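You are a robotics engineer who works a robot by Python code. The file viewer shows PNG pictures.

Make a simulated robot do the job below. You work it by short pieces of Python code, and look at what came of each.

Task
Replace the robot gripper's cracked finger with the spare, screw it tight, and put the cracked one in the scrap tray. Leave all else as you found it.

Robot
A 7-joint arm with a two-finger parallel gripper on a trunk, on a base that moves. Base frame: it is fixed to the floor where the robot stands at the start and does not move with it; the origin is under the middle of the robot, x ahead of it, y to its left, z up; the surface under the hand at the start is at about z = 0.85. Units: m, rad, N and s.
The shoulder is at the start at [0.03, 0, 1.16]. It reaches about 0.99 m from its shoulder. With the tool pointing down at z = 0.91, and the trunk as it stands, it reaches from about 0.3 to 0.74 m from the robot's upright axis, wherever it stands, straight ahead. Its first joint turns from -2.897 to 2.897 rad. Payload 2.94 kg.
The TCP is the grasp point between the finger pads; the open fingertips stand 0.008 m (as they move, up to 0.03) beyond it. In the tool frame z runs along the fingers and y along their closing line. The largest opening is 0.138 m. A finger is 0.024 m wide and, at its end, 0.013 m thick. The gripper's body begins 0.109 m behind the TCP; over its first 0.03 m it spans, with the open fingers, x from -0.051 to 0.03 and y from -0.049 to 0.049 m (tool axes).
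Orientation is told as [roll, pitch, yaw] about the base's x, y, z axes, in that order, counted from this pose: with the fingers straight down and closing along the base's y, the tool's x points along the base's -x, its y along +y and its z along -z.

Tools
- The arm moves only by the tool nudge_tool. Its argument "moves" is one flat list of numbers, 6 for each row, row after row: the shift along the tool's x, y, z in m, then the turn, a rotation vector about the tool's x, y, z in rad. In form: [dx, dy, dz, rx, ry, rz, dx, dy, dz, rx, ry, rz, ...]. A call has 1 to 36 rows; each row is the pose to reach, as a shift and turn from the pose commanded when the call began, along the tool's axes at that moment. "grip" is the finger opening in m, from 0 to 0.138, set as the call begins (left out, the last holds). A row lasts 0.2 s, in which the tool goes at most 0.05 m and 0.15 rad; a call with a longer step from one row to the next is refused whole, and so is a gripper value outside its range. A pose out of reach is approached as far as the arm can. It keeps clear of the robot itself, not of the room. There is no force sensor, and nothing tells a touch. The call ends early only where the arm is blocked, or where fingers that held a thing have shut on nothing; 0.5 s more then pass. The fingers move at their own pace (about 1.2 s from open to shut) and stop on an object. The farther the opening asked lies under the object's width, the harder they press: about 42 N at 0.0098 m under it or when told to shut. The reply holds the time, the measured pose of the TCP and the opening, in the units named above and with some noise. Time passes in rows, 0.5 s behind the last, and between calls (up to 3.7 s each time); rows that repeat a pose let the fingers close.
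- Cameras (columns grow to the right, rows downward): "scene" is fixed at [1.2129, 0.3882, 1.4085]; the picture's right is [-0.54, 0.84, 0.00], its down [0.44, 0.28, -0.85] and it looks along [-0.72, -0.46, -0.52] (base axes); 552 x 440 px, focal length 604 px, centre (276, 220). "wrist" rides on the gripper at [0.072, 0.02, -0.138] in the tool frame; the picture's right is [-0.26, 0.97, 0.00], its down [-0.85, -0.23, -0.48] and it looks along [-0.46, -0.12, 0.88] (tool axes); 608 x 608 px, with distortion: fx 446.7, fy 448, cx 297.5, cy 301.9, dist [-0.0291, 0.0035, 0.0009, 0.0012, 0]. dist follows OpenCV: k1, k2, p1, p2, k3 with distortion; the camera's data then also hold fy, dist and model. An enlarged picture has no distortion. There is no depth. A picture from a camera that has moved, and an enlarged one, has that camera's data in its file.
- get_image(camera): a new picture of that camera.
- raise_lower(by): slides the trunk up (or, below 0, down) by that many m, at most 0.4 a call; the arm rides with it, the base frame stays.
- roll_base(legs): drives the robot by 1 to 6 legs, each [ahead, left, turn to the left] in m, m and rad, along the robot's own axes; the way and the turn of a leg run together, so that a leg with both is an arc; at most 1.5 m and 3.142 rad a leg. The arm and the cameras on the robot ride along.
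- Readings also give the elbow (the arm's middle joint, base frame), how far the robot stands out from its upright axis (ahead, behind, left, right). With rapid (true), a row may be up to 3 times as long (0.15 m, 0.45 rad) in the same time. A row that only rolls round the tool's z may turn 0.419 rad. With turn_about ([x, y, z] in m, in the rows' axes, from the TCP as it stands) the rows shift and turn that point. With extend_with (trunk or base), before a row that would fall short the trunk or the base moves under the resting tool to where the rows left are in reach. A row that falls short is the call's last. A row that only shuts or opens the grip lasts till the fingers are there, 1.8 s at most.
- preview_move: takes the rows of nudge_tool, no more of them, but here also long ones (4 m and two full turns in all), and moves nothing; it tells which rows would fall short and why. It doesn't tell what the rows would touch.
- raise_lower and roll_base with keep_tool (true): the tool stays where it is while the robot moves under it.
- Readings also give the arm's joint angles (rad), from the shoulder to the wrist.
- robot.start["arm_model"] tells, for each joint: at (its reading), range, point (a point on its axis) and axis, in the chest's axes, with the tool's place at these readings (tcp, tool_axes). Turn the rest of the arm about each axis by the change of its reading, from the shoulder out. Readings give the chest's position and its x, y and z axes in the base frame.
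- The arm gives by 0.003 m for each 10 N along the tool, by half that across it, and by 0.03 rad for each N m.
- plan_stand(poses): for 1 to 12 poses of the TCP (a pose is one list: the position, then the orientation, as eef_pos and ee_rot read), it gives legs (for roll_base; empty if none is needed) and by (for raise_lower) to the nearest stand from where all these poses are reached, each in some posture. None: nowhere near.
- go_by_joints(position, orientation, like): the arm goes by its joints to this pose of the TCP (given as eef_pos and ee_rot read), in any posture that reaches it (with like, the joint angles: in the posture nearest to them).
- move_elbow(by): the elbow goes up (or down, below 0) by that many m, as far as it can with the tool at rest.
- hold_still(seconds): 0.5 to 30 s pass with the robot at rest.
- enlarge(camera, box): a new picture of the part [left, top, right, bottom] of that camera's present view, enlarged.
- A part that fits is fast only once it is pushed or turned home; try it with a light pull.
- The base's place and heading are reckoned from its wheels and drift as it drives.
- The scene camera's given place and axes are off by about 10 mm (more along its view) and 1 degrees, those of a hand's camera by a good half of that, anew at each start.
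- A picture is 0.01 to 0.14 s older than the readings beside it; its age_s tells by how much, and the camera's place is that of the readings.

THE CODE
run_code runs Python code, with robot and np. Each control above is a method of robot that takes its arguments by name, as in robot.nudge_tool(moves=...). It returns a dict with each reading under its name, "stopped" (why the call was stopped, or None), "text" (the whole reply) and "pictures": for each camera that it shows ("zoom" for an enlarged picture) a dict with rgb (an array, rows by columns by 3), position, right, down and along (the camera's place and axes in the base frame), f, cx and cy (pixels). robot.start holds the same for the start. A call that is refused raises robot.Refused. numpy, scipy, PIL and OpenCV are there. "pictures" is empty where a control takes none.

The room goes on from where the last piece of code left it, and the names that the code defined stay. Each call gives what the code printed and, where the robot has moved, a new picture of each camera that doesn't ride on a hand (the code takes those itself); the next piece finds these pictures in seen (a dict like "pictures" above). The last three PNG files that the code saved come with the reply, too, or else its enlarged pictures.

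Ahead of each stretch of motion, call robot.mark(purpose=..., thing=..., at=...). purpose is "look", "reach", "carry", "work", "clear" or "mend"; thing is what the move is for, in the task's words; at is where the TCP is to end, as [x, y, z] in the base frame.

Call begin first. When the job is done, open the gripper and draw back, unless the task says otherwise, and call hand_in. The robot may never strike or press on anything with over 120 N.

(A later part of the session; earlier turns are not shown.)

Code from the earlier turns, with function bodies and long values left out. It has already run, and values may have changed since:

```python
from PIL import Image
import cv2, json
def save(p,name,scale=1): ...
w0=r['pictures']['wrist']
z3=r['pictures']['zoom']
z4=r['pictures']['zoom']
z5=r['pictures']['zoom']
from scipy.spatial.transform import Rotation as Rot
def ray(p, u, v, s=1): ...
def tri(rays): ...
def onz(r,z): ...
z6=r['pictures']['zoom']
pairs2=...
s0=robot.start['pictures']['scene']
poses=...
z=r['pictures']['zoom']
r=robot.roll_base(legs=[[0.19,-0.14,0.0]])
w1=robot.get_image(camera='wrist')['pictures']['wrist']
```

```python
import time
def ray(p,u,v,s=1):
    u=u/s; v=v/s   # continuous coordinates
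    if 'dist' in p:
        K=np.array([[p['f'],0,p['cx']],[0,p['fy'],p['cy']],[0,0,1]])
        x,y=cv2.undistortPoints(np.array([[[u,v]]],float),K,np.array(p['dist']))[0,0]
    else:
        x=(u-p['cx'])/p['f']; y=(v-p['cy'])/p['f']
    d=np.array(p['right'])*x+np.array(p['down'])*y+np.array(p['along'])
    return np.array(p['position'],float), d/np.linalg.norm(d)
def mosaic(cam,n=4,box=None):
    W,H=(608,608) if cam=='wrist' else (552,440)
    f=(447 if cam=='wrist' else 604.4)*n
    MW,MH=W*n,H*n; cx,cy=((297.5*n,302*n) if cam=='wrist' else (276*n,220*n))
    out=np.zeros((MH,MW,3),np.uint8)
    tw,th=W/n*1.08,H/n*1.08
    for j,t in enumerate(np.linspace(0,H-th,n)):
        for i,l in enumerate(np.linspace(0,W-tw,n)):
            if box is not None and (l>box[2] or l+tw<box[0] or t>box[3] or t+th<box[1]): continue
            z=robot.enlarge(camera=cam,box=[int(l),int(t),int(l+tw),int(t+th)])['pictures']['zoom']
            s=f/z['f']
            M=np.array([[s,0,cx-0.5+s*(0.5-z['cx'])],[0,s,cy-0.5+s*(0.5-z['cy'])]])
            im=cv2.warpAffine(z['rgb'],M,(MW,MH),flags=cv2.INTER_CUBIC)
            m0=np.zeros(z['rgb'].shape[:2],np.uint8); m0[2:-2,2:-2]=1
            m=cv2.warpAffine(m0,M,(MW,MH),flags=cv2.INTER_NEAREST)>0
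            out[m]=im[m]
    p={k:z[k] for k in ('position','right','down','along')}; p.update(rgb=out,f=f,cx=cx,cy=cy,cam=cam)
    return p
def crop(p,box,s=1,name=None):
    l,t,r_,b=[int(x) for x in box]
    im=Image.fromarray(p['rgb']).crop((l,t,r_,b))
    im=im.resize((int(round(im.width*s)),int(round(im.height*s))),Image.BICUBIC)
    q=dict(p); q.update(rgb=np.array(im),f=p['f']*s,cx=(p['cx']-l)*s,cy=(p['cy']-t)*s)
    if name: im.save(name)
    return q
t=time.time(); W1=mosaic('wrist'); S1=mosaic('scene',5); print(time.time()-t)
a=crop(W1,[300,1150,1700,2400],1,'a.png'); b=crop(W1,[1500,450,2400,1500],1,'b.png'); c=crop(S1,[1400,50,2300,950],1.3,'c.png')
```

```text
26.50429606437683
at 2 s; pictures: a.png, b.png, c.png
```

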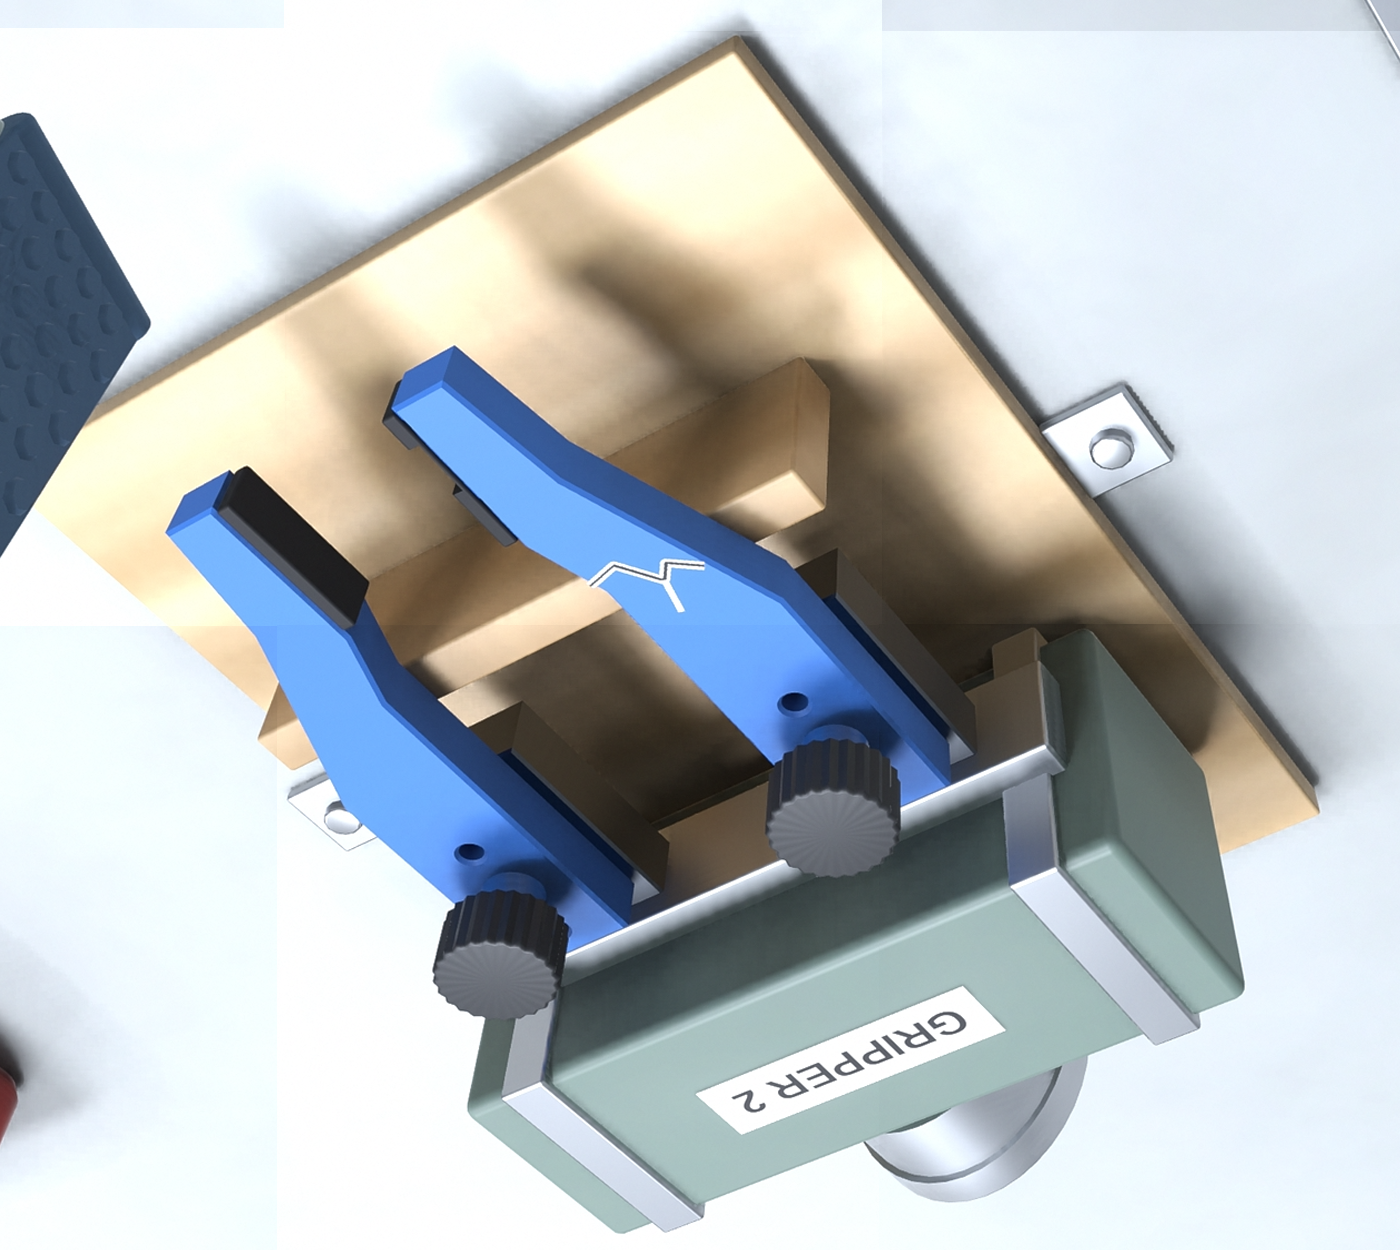

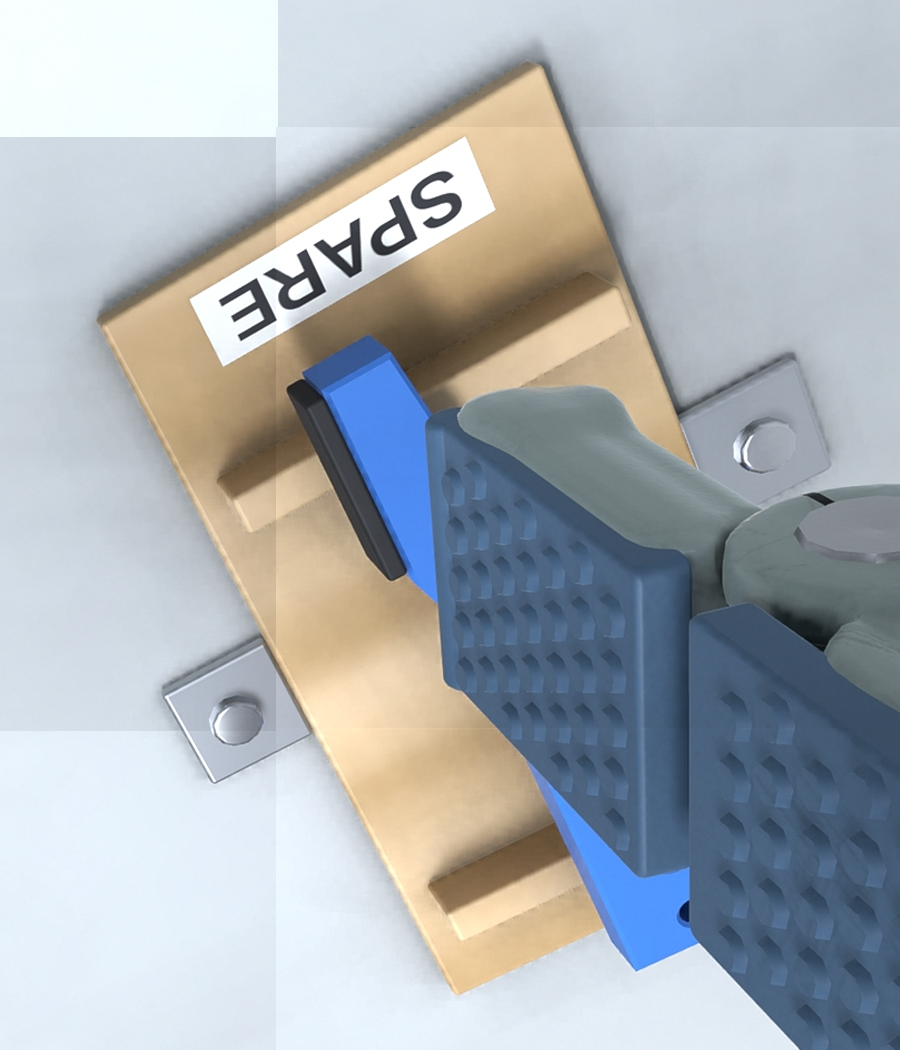

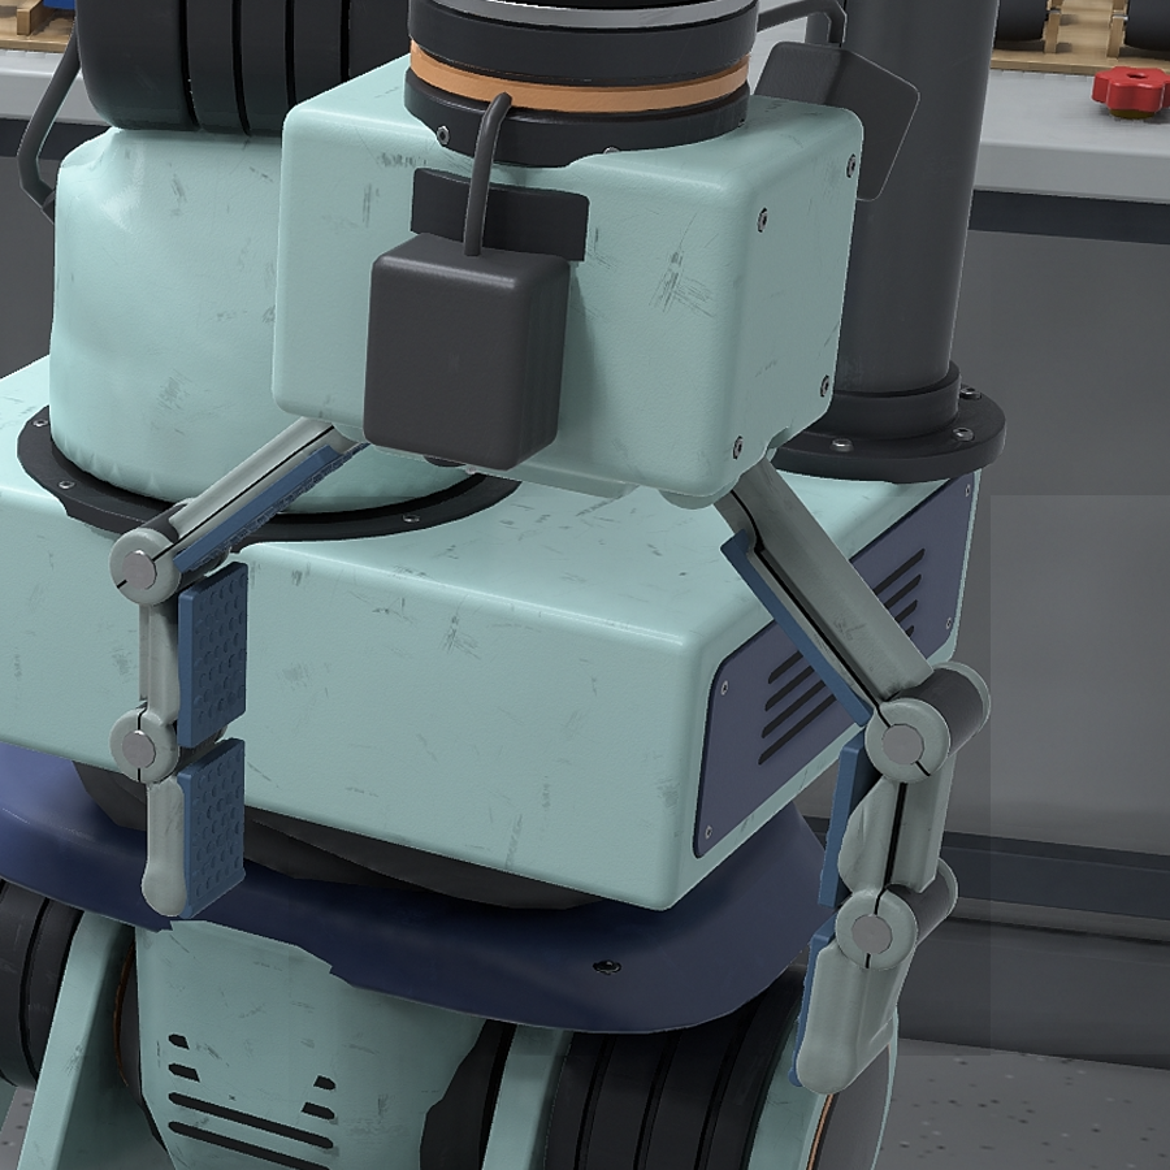

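```python
w1a,w1b,s1c=a,b,c
s1a=crop(S1,[380,1150,1520,2130],1.2,'a.png'); s1b=crop(S1,[1750,1380,2350,1980],2,'b.png')
```

```text
at 2 s; pictures: a.png, b.png
```

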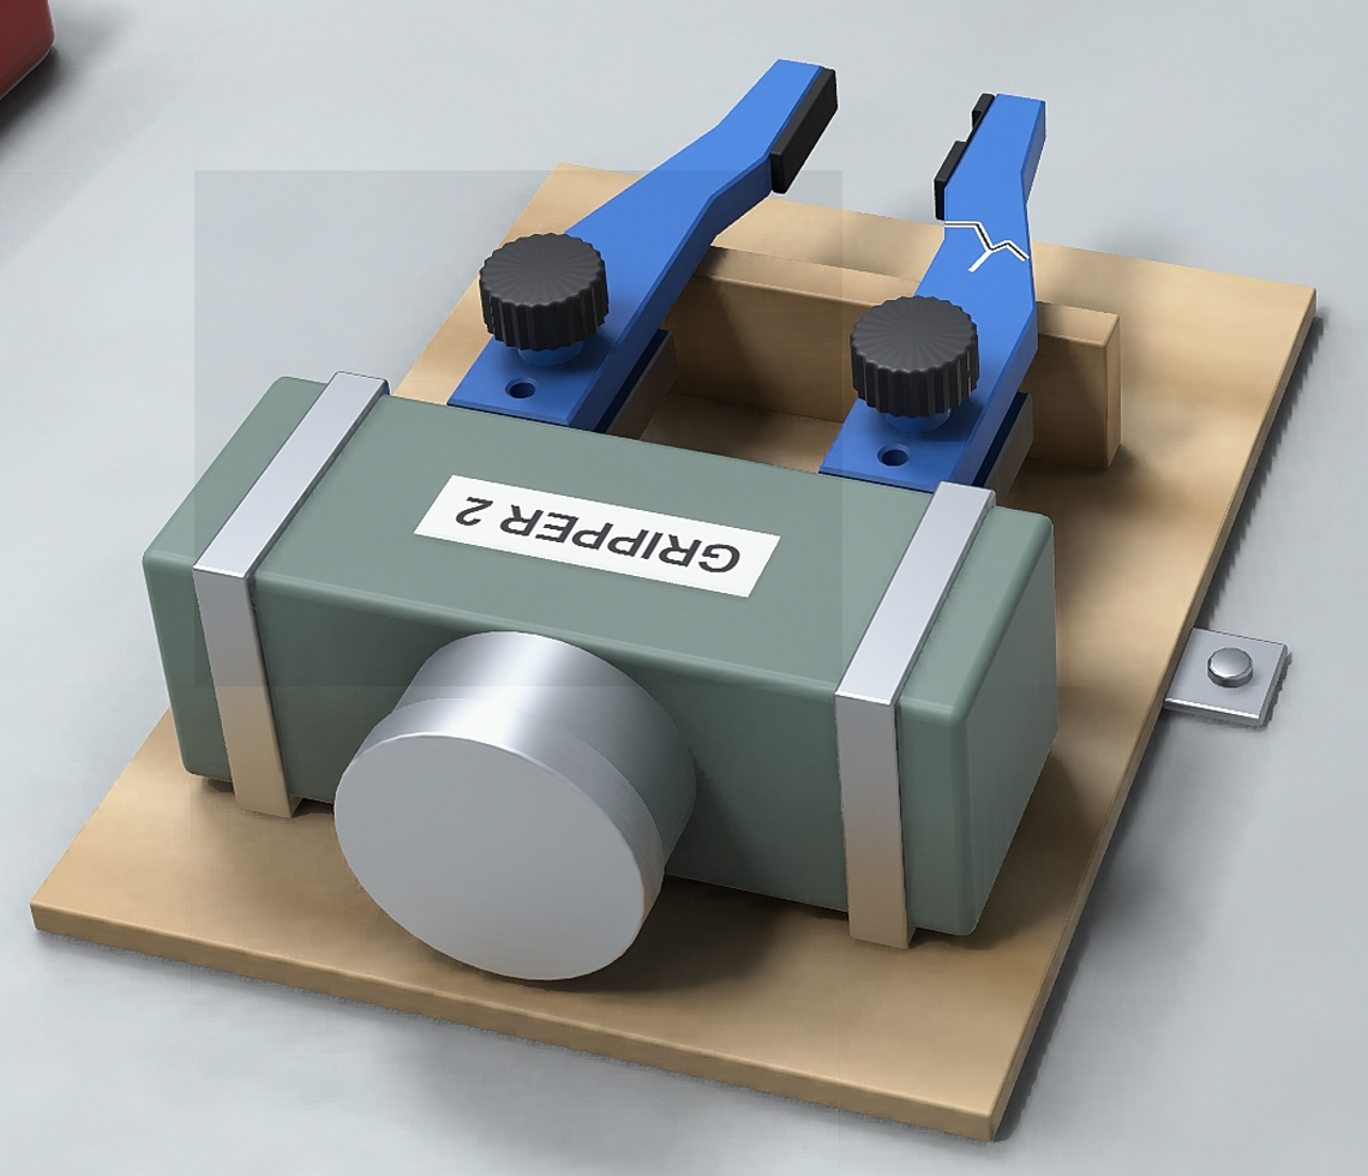

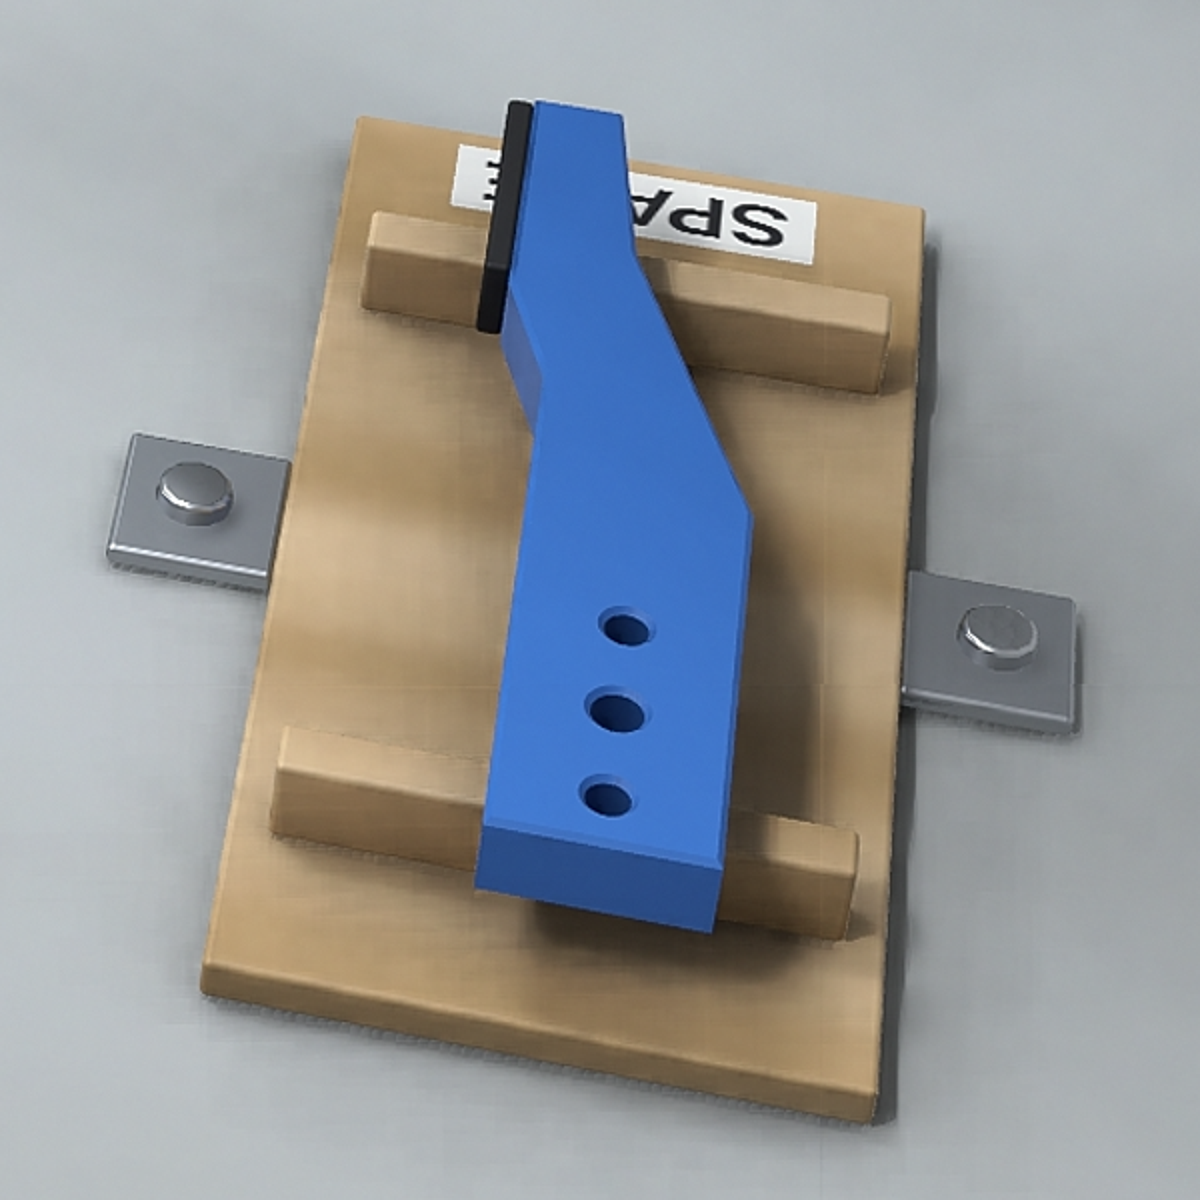

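```python
from scipy.optimize import least_squares
R0=np.diag([-1.,1,-1])
def camR(p):
    M=np.array([p['right'],p['down'],p['along']],float).T
    U,_,Vt=np.linalg.svd(M); return U@Vt
am=robot.start['arm_model']
Rt0=np.array(am['tool_axes']).T; U,_,Vt=np.linalg.svd(Rt0); Rt0=U@Vt
Rm=Rt0.T@camR(w0)           # camera in tool
tm=np.array([0.072,0.0197,-0.138])
def toolpose(p):
    R=camR(p)@Rm.T; return np.array(p['position'])-R@tm,R
def rpy(R): return Rot.from_matrix(R@R0.T).as_euler('xyz')
def Rof(yaw,roll=0,pitch=0): return Rot.from_euler('xyz',[roll,pitch,yaw]).as_matrix()@R0
print(toolpose(w0)[0],toolpose(w1)[0],rpy(toolpose(w1)[1]))
VIEWS={'S':S1,'W0':w0,'W1':W1}
OBS={}
def add(view,p,d,s=1):
    for k,(u,v) in d.items(): OBS[(view,k)]=np.array([(u/s-p['cx'])/p['f'],(v/s-p['cy'])/p['f']])
add('S',s1a,{'L1':(452,475),'L2':(780,536),'L3':(749,597),'L4':(414,533),'knob':(914,333),'knob2':(543,268),'crackY':(992,250),'crack_end':(971,270),
 'ctip_l':(998,95),'ctip_r':(1044,102),'gtip_l':(778,60),'st1_fl':(837,694),'st1_fr':(894,704),'st1_nl':(940,482),'st1_nr':(994,491),'st2_fl':(194,568),'st2_fr':(245,576),'st2_nl':(336,372),'st2_nr':(386,379),'B_bolt':(1230,662),'B_nr':(1314,290),'B_fr':(993,1113),'c_hb':(894,455),'g_hb':(520,388)})
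add('W1',w1a,{'L1':(696,1093),'L2':(967,986),'L3':(1006,1029),'L4':(742,1134),'knob':(832,833),'knob2':(497,980),'crackY':(664,579),'crack_end':(681,611),
 'ctip_l':(393,410),'ctip_r':(445,384),'gtip_l':(167,533),'st1_fl':(1155,1044),'st1_fr':(1199,1027),'st1_nl':(1011,886),'st1_nr':(1057,867),'st2_fl':(667,1231),'st2_fr':(703,1217),'st2_nl':(503,1099),'st2_nr':(541,1083),'B_bolt':(1110,452),'B_nr':(735,50),'B_fr':(1318,812),'c_hf':(793,704),'g_hf':(469,854)})
add('S',s1b,{'SL1':(459,145),'SL2':(817,202),'SL3':(812,265),'SL4':(450,205),'bolt_l':(195,486),'bolt_r':(998,630),'tip_l':(537,101),'tip_r':(621,115),'h_front':(627,626),'h_mid':(617,709),'h_back':(607,796),'back_l':(484,825),'back_r':(723,868)})
add('W1',w1b,{'SL1':(190,298),'SL2':(466,137),'SL3':(495,209),'SL4':(224,366),'bolt_l':(238,722),'bolt_r':(769,445),'tip_l':(330,390),'tip_r':(390,355),'back_l':(637,969)})
add('W0',z5,{'SL1':(192,371),'SL2':(510,220),'SL3':(559,289),'SL4':(246,435),'bolt_l':(327,775),'bolt_r':(951,509),'tip_l':(325,552),'tip_r':(402,519),'h_front':(808,929),'h_mid':(854,985),'h_back':(899,1042),'back_l':(841,1098),'back_r':(1005,1034)},2)
add('W0',z6,{'ctip_l':(343,1019),'ctip_r':(384,1004),'crackY':(576,1127),'crack_end':(591,1148),'B_nr':(637,690),'B_fr':(1197,1199),'B_bolt':(984,949),'c_hf':(694,1208)},2)
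PAR=np.zeros(15); DV={}
def campose(p,par=None,view=None,dv=None):
    par=PAR if par is None else par
    if abs(p['position'][0]-1.2129)<1e-4:
        return np.array(p['position'])+par[0:3], camR(p)@Rot.from_rotvec(par[3:6]).as_matrix()
    t,R=toolpose(p)
    if dv is not None:
        t=t+dv[:3]; R=Rot.from_rotvec(dv[3:]).as_matrix()@R
    o=t+R@(tm+par[6:9]); Rc=R@Rm@Rot.from_rotvec(par[9:12]).as_matrix()
    if view=='W0':
        Q=Rot.from_rotvec([0,0,par[14]]).as_matrix(); o=Q@o+[par[12],par[13],0]; Rc=Q@Rc
    return o,Rc
LEVEL=[['L1','L2','L3','L4'],['SL1','SL2','SL3','SL4'],['knob','knob2'],['bolt_l','bolt_r','B_bolt'],['h_front','h_mid','h_back'],['st1_fl','st1_fr','st1_nl','st1_nr','st2_fl','st2_fr','st2_nl','st2_nr'],['c_hf','c_hb','g_hf','g_hb']]
def BA(show=True):
    global PAR,PTS,DV
    names=sorted({k for v,k in OBS if sum(1 for vv,kk in OBS if kk==k)>=2 or any(k in L for L in LEVEL)})
    vs=[v for v in VIEWS if v!='S']
    X0=[]
    for k in names:
        rs=[]
        for (v,kk),xy in OBS.items():
            if kk==k:
                o,R=campose(VIEWS[v],view=v); d=R@[*xy,1]; rs.append((o,d/np.linalg.norm(d)))
        X0.append(tri(rs)[0] if len(rs)>1 else onz(rs[0],0.917))
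    keys=[kk for kk in OBS if kk[1] in names]
    sig=np.array([.012]*3+[.017]*3+[.005]*3+[.01]*3+[.004,.004,.005])
    nv=len(vs)*6
    def res(x):
        par=x[:15]; dv=dict(zip(vs,x[15:15+nv].reshape(-1,6))); P=dict(zip(names,x[15+nv:].reshape(-1,3)))
        C={v:campose(VIEWS[v],par,v,dv.get(v)) for v in VIEWS}
        out=[]
        for v,k in keys:
            o,R=C[v]; c=R.T@(P[k]-o); out+=list((c[:2]/c[2]-OBS[(v,k)])/(0.0003 if v=='S' else 0.0006))
        out+=list(par/sig)
        out+=list((x[15:15+nv].reshape(-1,6)/np.array([.0002]*3+[.0005]*3)).ravel())
        for L in LEVEL:
            zz=np.array([P[k][2] for k in L if k in P]); out+=list((zz-zz.mean())/0.0001)
        return np.array(out)
    s=least_squares(res,np.r_[PAR,np.zeros(nv),np.ravel(X0)],loss='soft_l1',f_scale=2,x_scale=0.001)
    PAR=s.x[:15]; DV=dict(zip(vs,s.x[15:15+nv].reshape(-1,6))); PTS=dict(zip(names,s.x[15+nv:].reshape(-1,3)))
    sd=np.sqrt(np.diag(np.linalg.pinv(s.jac.T@s.jac)))
    print('par',PAR,'\nsd ',sd[:15]); rr=s.fun[:2*len(keys)].reshape(-1,2); print('rms',rr.std(),[(k,np.round(e,1)) for k,e in zip(keys,rr) if np.abs(e).max()>2.5])
    print({k:np.round(v*1000,2) for k,v in DV.items()})
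    if show:
        for k,e in zip(names,sd[15+nv:].reshape(-1,3)):
            if show is True or k in show: print(k,PTS[k],e)
BA()
```

```text
[0.3273 0.2188 1.0349] [0.5142 0.0802 1.0352] [-0.0004 -0.0005 -0.0001]
par [-0.0059 -0.0068  0.004  -0.0147  0.0017 -0.0042 -0.001   0.0011  0.0007  0.0004  0.0027  0.0015 -0.003   0.0003  0.0021] 
sd  [0.0093 0.0073 0.0055 0.0024 0.0061 0.0039 0.0049 0.0048 0.0047 0.0016 0.0038 0.0063 0.0025 0.0022 0.0011]
rms 0.5672510379888703 []
{'W0': array([-0.01,  0.  ,  0.11, -0.46, -0.28,  0.01]), 'W1': array([ 0.01,  0.  , -0.11,  0.47,  0.28, -0.01])}
B_bolt [0.7151 0.0798 0.8617] [0.0051 0.0049 0.0062]
B_fr [0.8425 0.107  0.864 ] [0.0059 0.0052 0.0063]
B_nr [0.595  0.0294 0.8627] [0.0048 0.0049 0.0062]
L1 [ 0.8143 -0.0437  0.929 ] [0.0058 0.0055 0.0057]
L2 [0.7934 0.0238 0.9291] [0.0056 0.0052 0.0057]
L3 [0.8102 0.0289 0.929 ] [0.0057 0.0052 0.0057]
L4 [ 0.8315 -0.0382  0.9291] [0.006  0.0055 0.0057]
SL1 [0.5402 0.1653 0.8626] [0.0047 0.0047 0.0062]
SL2 [0.5254 0.2132 0.8626] [0.0048 0.0048 0.0062]
SL3 [0.5387 0.2173 0.8626] [0.0048 0.0048 0.0062]
SL4 [0.5537 0.1695 0.8626] [0.0047 0.0047 0.0062]
back_l [0.6866 0.2276 0.8856] [0.005  0.0049 0.0061]
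back_r [0.6781 0.2541 0.8857] [0.005  0.005  0.0061]
bolt_l [0.6257 0.1636 0.8617] [0.0048 0.0048 0.0062]
bolt_r [0.5945 0.2632 0.8617] [0.0048 0.005  0.0062]
c_hb [0.7473 0.0164 0.9138] [0.0054 0.0052 0.0059]
c_hf [0.7178 0.0073 0.9138] [0.0053 0.0051 0.0059]
crackY [ 0.6782 -0.0073  0.9136] [0.0051 0.0051 0.0058]
crack_end [ 0.687  -0.0068  0.9138] [0.0051 0.0051 0.0058]
ctip_l [ 0.6259 -0.0426  0.9125] [0.005  0.0052 0.0059]
ctip_r [ 0.6228 -0.031   0.9127] [0.0049 0.0052 0.0059]
g_hb [ 0.773  -0.0641  0.9138] [0.0057 0.0056 0.0059]
g_hf [ 0.7431 -0.0734  0.9138] [0.0056 0.0056 0.0059]
gtip_l [ 0.6427 -0.0963  0.9124] [0.0051 0.0056 0.0059]
h_back [0.6749 0.2383 0.8863] [0.005  0.005  0.0061]
h_front [0.646  0.2294 0.8863] [0.0049 0.0049 0.0061]
h_mid [0.6603 0.2338 0.8863] [0.005  0.0049 0.0061]
knob [0.7324 0.0117 0.9343] [0.0053 0.0051 0.0057]
knob2 [ 0.7577 -0.0685  0.9344] [0.0055 0.0055 0.0057]
st1_fl [0.8227 0.0597 0.9298] [0.0058 0.0052 0.0057]
st1_fr [0.8191 0.0702 0.9299] [0.0057 0.0052 0.0057]
st1_nl [0.7636 0.0409 0.9298] [0.0054 0.0051 0.0057]
st1_nr [0.76   0.0515 0.9298] [0.0054 0.0051 0.0057]
st2_fl [ 0.8627 -0.0666  0.9299] [0.0062 0.0058 0.0057]
st2_fr [ 0.8592 -0.0565  0.9299] [0.0062 0.0057 0.0057]
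st2_nl [ 0.8036 -0.0856  0.9298] [0.0059 0.0057 0.0057]
st2_nr [ 0.7999 -0.0752  0.9299] [0.0058 0.0057 0.0057]
tip_l [0.5539 0.1802 0.8863] [0.0047 0.0048 0.0061]
tip_r [0.5507 0.1908 0.886 ] [0.0047 0.0048 0.0061]
at 2 s; pictures: none, as the robot has not moved
```

```python
def now():
    p=robot.get_image(camera='wrist')['pictures']['wrist']; return toolpose(p)
CMD=list(now())
def prof(n,ramp=0.3):
    t=(np.arange(n)+0.5)/n; v=np.minimum(1,np.minimum(t,1-t)/ramp); v=np.sin(v*np.pi/2); return np.cumsum(v)/v.sum()
def rows_of(poses):
    t0,Rc=CMD; out=[]
    for t,R in poses:
        out+=list(Rc.T@(np.array(t)-t0))+list(Rot.from_matrix(Rc.T@R).as_rotvec())
    return [float(x) for x in out]
def path(way,R1=None,dyaw=None,v=0.04,w=0.14,blend=0.03,nmin=2,ramp=0.3,turn=(0,1)):
    # way: list of points; corners rounded; orientation blended over the share `turn` of the way
    t0,Rc=CMD; P=[t0]+[np.array(x,float) for x in way]; pts=[P[0]]
    for i in range(1,len(P)-1):
        a_,b_,c_=P[i-1],P[i],P[i+1]; la,lc=np.linalg.norm(a_-b_),np.linalg.norm(c_-b_)
        A=b_+(a_-b_)/la*min(blend,la*0.5); C=b_+(c_-b_)/lc*min(blend,lc*0.5)
        pts+=[(1-u)**2*A+2*u*(1-u)*b_+u*u*C for u in np.linspace(0,1,12)]
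    pts.append(P[-1]); pts=np.array(pts); L=np.r_[0,np.cumsum(np.linalg.norm(np.diff(pts,axis=0),axis=1)+1e-12)]
    R1=Rc if R1 is None else R1
    rv=Rot.from_matrix(Rc.T@R1).as_rotvec()
    for n in range(nmin,200):
        s=prof(n,ramp); ds=np.diff(np.r_[0,s]).max()
        if ds*L[-1]<=v and ds*np.linalg.norm(rv)/(turn[1]-turn[0])<=w: break
    return [(np.array([np.interp(u*L[-1],L,pts[:,k]) for k in range(3)]),Rc@Rot.from_rotvec(rv*np.clip((u-turn[0])/(turn[1]-turn[0]),0,1)).as_matrix()) for u in s]
def go(poses,grip=None,**kw):
    a=dict(moves=rows_of(poses),**kw)
    if grip is not None: a['grip']=grip
    r=robot.nudge_tool(**a); t,R=now()
    if r['stopped'] is None: CMD[:]=[np.array(poses[-1][0]),poses[-1][1]]
    else: CMD[:]=[t,R]; print(r['text'])
    print('rows',len(poses),'stopped',r['stopped'],'t',r['clock'],'pos',t,'rpy',rpy(R),'err',(t-poses[-1][0])*1000,'gap',r['finger_gap'],'q',r['joint angles'],'chest',r['chest position'])
    return r
ps=path([[0.7324,0.0117,1.005]],Rof(-2.35))
print(len(ps)); print(robot.preview_move(moves=rows_of(ps))['text'])
```

```text
22
every row is in reach
at 2 s; pictures: scene
```

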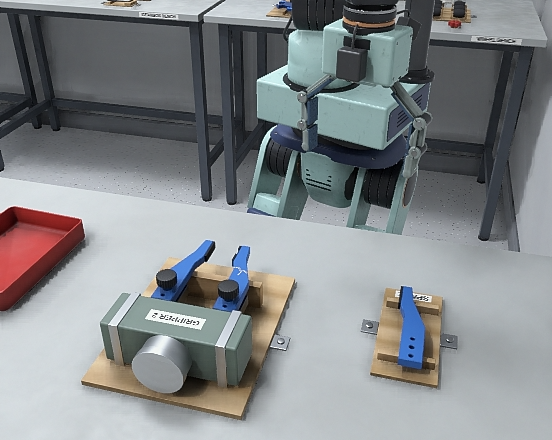

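```python
robot.mark(purpose='reach',thing="thumb screw of the cracked finger",at=[0.7324,0.0117,1.005])
r=go(ps,grip=0.040)
W2=mosaic('wrist'); S2=mosaic('scene',5,box=[150,100,320,330])
w2a=crop(W2,[0,0,2432,2432],0.55,'a.png'); s2a=crop(S2,[800,700,1500,1650],1.3,'b.png')
```

```text
rows 22 stopped None t 6.9 pos [0.7334 0.0111 1.005 ] rpy [-0.0014 -0.0017 -2.352 ] err [ 1.0172 -0.5826  0.0474] gap 0.0398 q [-0.431, 0.593, -0.209, 1.571, 0.14, 0.997, 2.531] chest [0.1874, -0.1382, 1.1599]
at 7 s; pictures: scene, a.png, b.png
```

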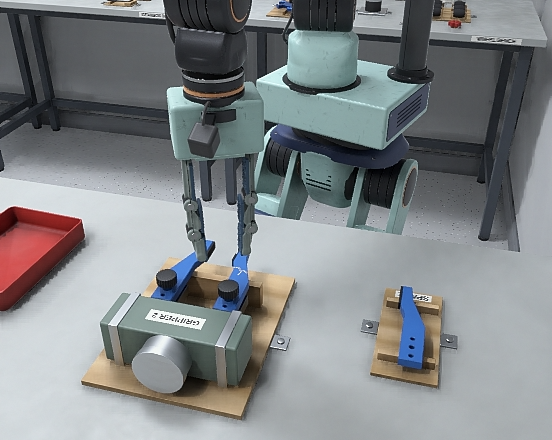

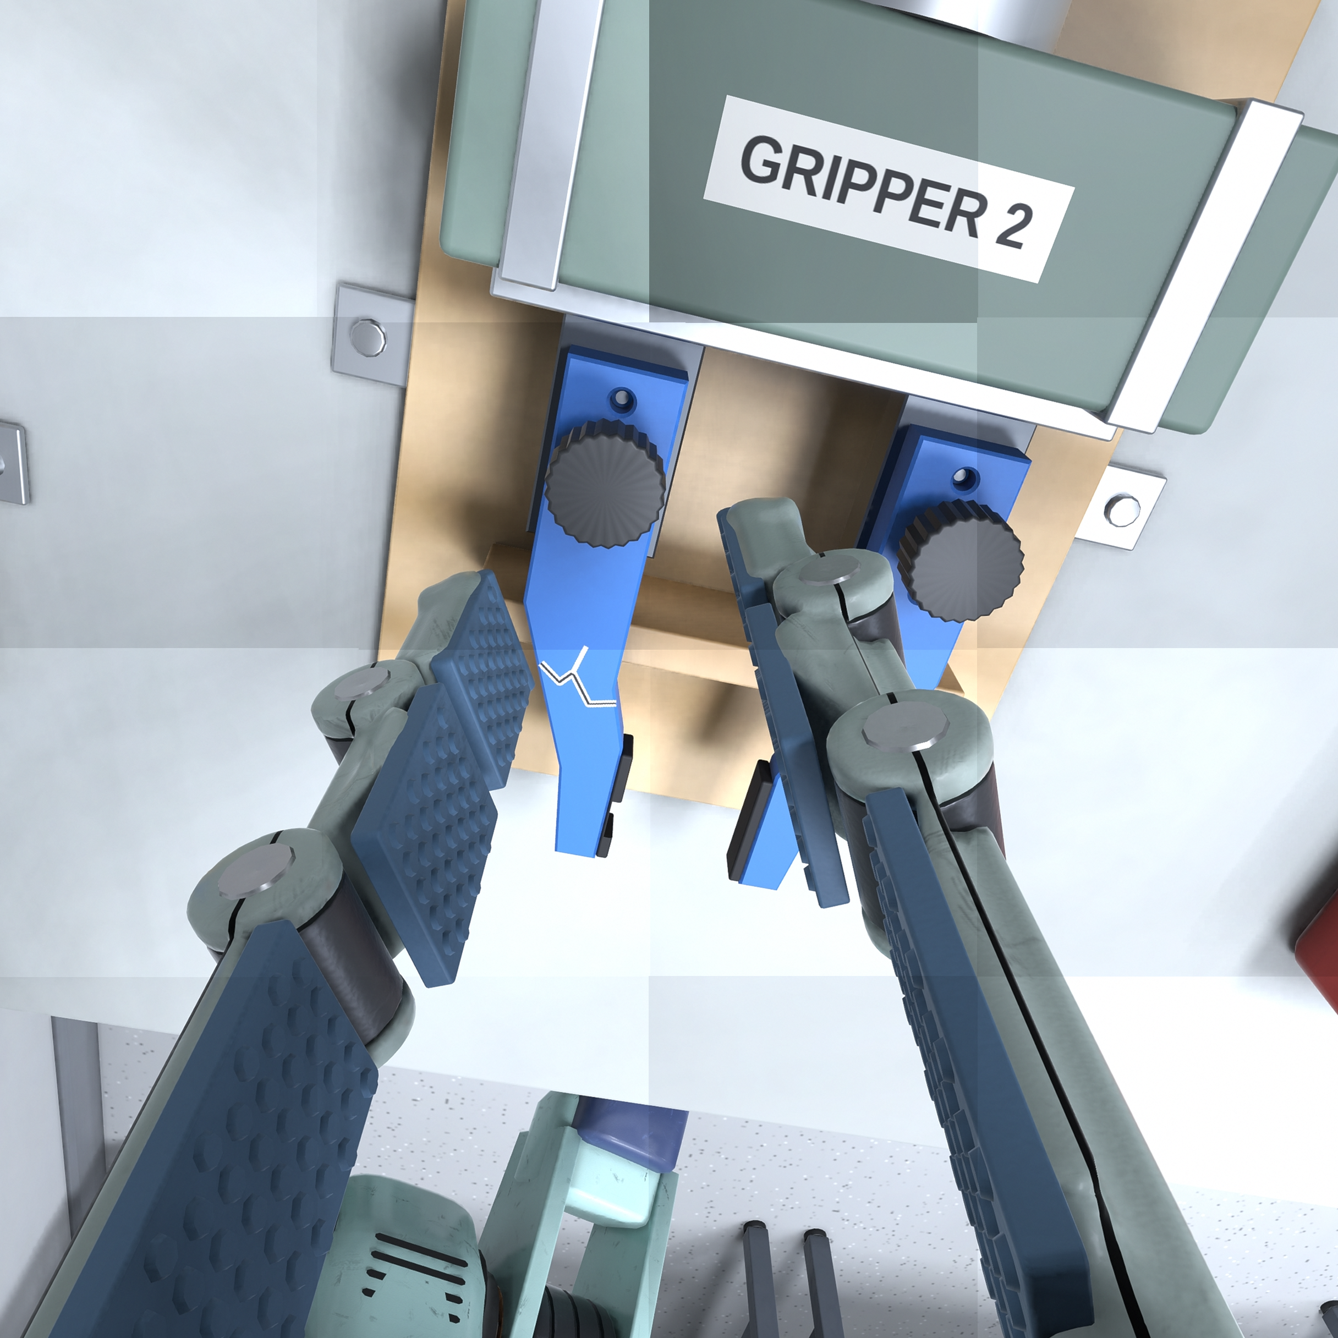

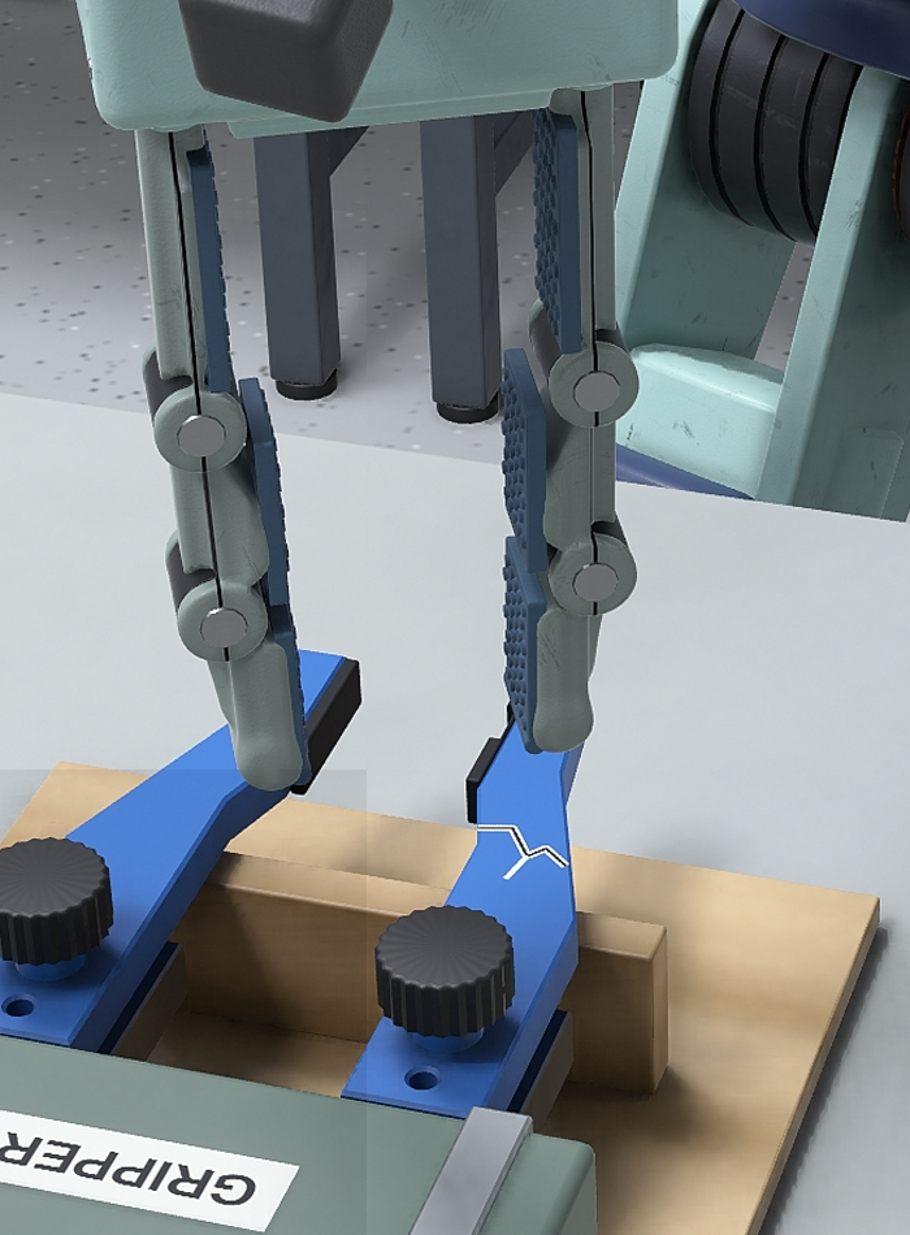

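```python
VIEWS['W2']=W2
add('W2',w2a,{'L1':(1038,283),'L2':(704,199),'L3':(727,95.5),'L4':(1075,187),'knob':(604.5,489.5),'knob2':(964,567),'crackY':(573,672.5),'crack_end':(585.5,647),
 'ctip_l':(594,856.5),'ctip_r':(556,851),'gtip_l':(776.5,889),'st1_nl':(555,289),'st1_nr':(502,277),'st2_fl':(1303,113),'st2_fr':(1252,100),'st2_nl':(1155,432),'st2_nr':(1109,422),'B_bolt':(366,338.5),'c_hb':(622.5,400.5),'g_hb':(965.5,479),
 'k2a':(362,682),'k2b':(831,570),'k2c':(256,870),'k2d':(905,725)})
add('S',s2a,{'k2a':(596,583),'k2b':(225,627),'k2c':(597,391),'k2d':(202,436)})
BA()
t,R=toolpose(W2)
for k in 'abcd': print(R.T@(PTS['k2'+k]-t))
def cray(p,u,v):
    o,R=campose(p); d=R@[(u-p['cx'])/p['f'],(v-p['cy'])/p['f'],1]; return o,d/np.linalg.norm(d)
def proj(p,X):
    o,R=campose(p); c=(np.atleast_2d(X)-o)@R; return np.c_[c[:,0]/c[:,2]*p['f']+p['cx'],c[:,1]/c[:,2]*p['f']+p['cy']]
w2b=crop(W2,[700,600,1700,1500],1.3,'a.png'); s2b=crop(S2,[900,1100,1350,1400],3,'b.png')
```

```text
par [-0.0071 -0.0043  0.0024 -0.014   0.0019 -0.0039 -0.0037  0.0044  0.0004  0.0002  0.0048  0.0009 -0.0024 -0.0004  0.0016] 
sd  [0.0059 0.0054 0.0051 0.0013 0.0059 0.0038 0.0017 0.0015 0.0046 0.0008 0.0034 0.0061 0.0019 0.0018 0.0011]
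rms 0.7841169195246765 [(('S', 'knob2'), array([0.5, 2.7])), (('W1', 'L2'), array([-4.4, -0.1])), (('W1', 'knob2'), array([2.9, 0. ]))]
{'W0': array([-0.01, -0.  ,  0.17, -0.61, -0.41,  0.01]), 'W1': array([ 0.01,  0.01, -0.15,  0.63,  0.41, -0.64]), 'W2': array([-0.  , -0.  , -0.02,  0.01,  0.  ,  0.62])}
B_bolt [0.7166 0.0844 0.8638] [0.0011 0.0011 0.0054]
B_fr [0.8433 0.1111 0.8661] [0.0022 0.0019 0.0054]
B_nr [0.5971 0.0339 0.8648] [0.0004 0.0004 0.0054]
L1 [ 0.815  -0.0388  0.9307] [0.0018 0.0015 0.0052]
L2 [0.7941 0.0279 0.9307] [0.0017 0.0013 0.0052]
L3 [0.8111 0.0333 0.9307] [0.0018 0.0014 0.0052]
L4 [ 0.8322 -0.0333  0.9307] [0.002  0.0016 0.0052]
SL1 [0.5426 0.1689 0.8646] [0.0013 0.0016 0.0055]
SL2 [0.5278 0.2166 0.8646] [0.0017 0.002  0.0055]
SL3 [0.5411 0.2206 0.8646] [0.0017 0.002  0.0055]
SL4 [0.556  0.1731 0.8646] [0.0013 0.0016 0.0055]
back_l [0.6883 0.231  0.8875] [0.0018 0.0021 0.0053]
back_r [0.6799 0.2573 0.8877] [0.0019 0.0023 0.0053]
bolt_l [0.6276 0.1673 0.8638] [0.0012 0.0015 0.0054]
bolt_r [0.5966 0.2664 0.8638] [0.0019 0.0023 0.0055]
c_hb [0.7486 0.021  0.9155] [0.0013 0.001  0.0052]
c_hf [0.7193 0.0119 0.9155] [0.0011 0.0008 0.0052]
crackY [ 0.6799 -0.0027  0.9153] [0.0006 0.0005 0.0052]
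crack_end [ 0.6884 -0.002   0.9156] [0.0007 0.0006 0.0052]
ctip_l [ 0.6277 -0.0376  0.9143] [0.0004 0.0004 0.0052]
ctip_r [ 0.6245 -0.0263  0.9146] [0.0003 0.0003 0.0052]
g_hb [ 0.7737 -0.0589  0.9155] [0.0015 0.0013 0.0052]
g_hf [ 0.7443 -0.0683  0.9155] [0.0014 0.0012 0.0052]
gtip_l [ 0.6444 -0.091   0.9143] [0.0007 0.0009 0.0052]
h_back [0.6767 0.2416 0.8882] [0.0018 0.0022 0.0053]
h_front [0.648  0.2327 0.8882] [0.0017 0.0021 0.0053]
h_mid [0.6622 0.2372 0.8882] [0.0017 0.0021 0.0053]
k2a [0.719  0.0435 1.0212] [0.0011 0.0009 0.0049]
k2b [ 0.7664 -0.004   1.0211] [0.0014 0.0011 0.0049]
k2c [0.7186 0.0442 1.0614] [0.0011 0.0009 0.0048]
k2d [ 0.7673 -0.0045  1.0609] [0.0015 0.0012 0.0048]
knob [0.7342 0.0166 0.9358] [0.0011 0.0009 0.0051]
knob2 [ 0.7593 -0.0629  0.9358] [0.0014 0.0012 0.0051]
st1_fl [0.8236 0.064  0.9315] [0.002  0.0016 0.0051]
st1_fr [0.82   0.0744 0.9315] [0.002  0.0016 0.0051]
st1_nl [0.7648 0.0453 0.9314] [0.0014 0.0012 0.0051]
st1_nr [0.7614 0.0556 0.9314] [0.0014 0.0012 0.0051]
st2_fl [ 0.8631 -0.0615  0.9315] [0.0023 0.0019 0.0051]
st2_fr [ 0.8598 -0.0516  0.9315] [0.0022 0.0018 0.0051]
st2_nl [ 0.8044 -0.0805  0.9315] [0.0018 0.0015 0.0051]
st2_nr [ 0.8009 -0.0703  0.9315] [0.0018 0.0015 0.0051]
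tip_l [0.5562 0.1837 0.8881] [0.0014 0.0017 0.0054]
tip_r [0.553  0.1943 0.8879] [0.0015 0.0017 0.0054]
[ 0.0128 -0.033  -0.0161]
[ 0.0125  0.0341 -0.0161]
[ 0.0129 -0.0339 -0.0563]
[ 0.0127  0.035  -0.0559]
at 7 s; pictures: a.png, b.png
```

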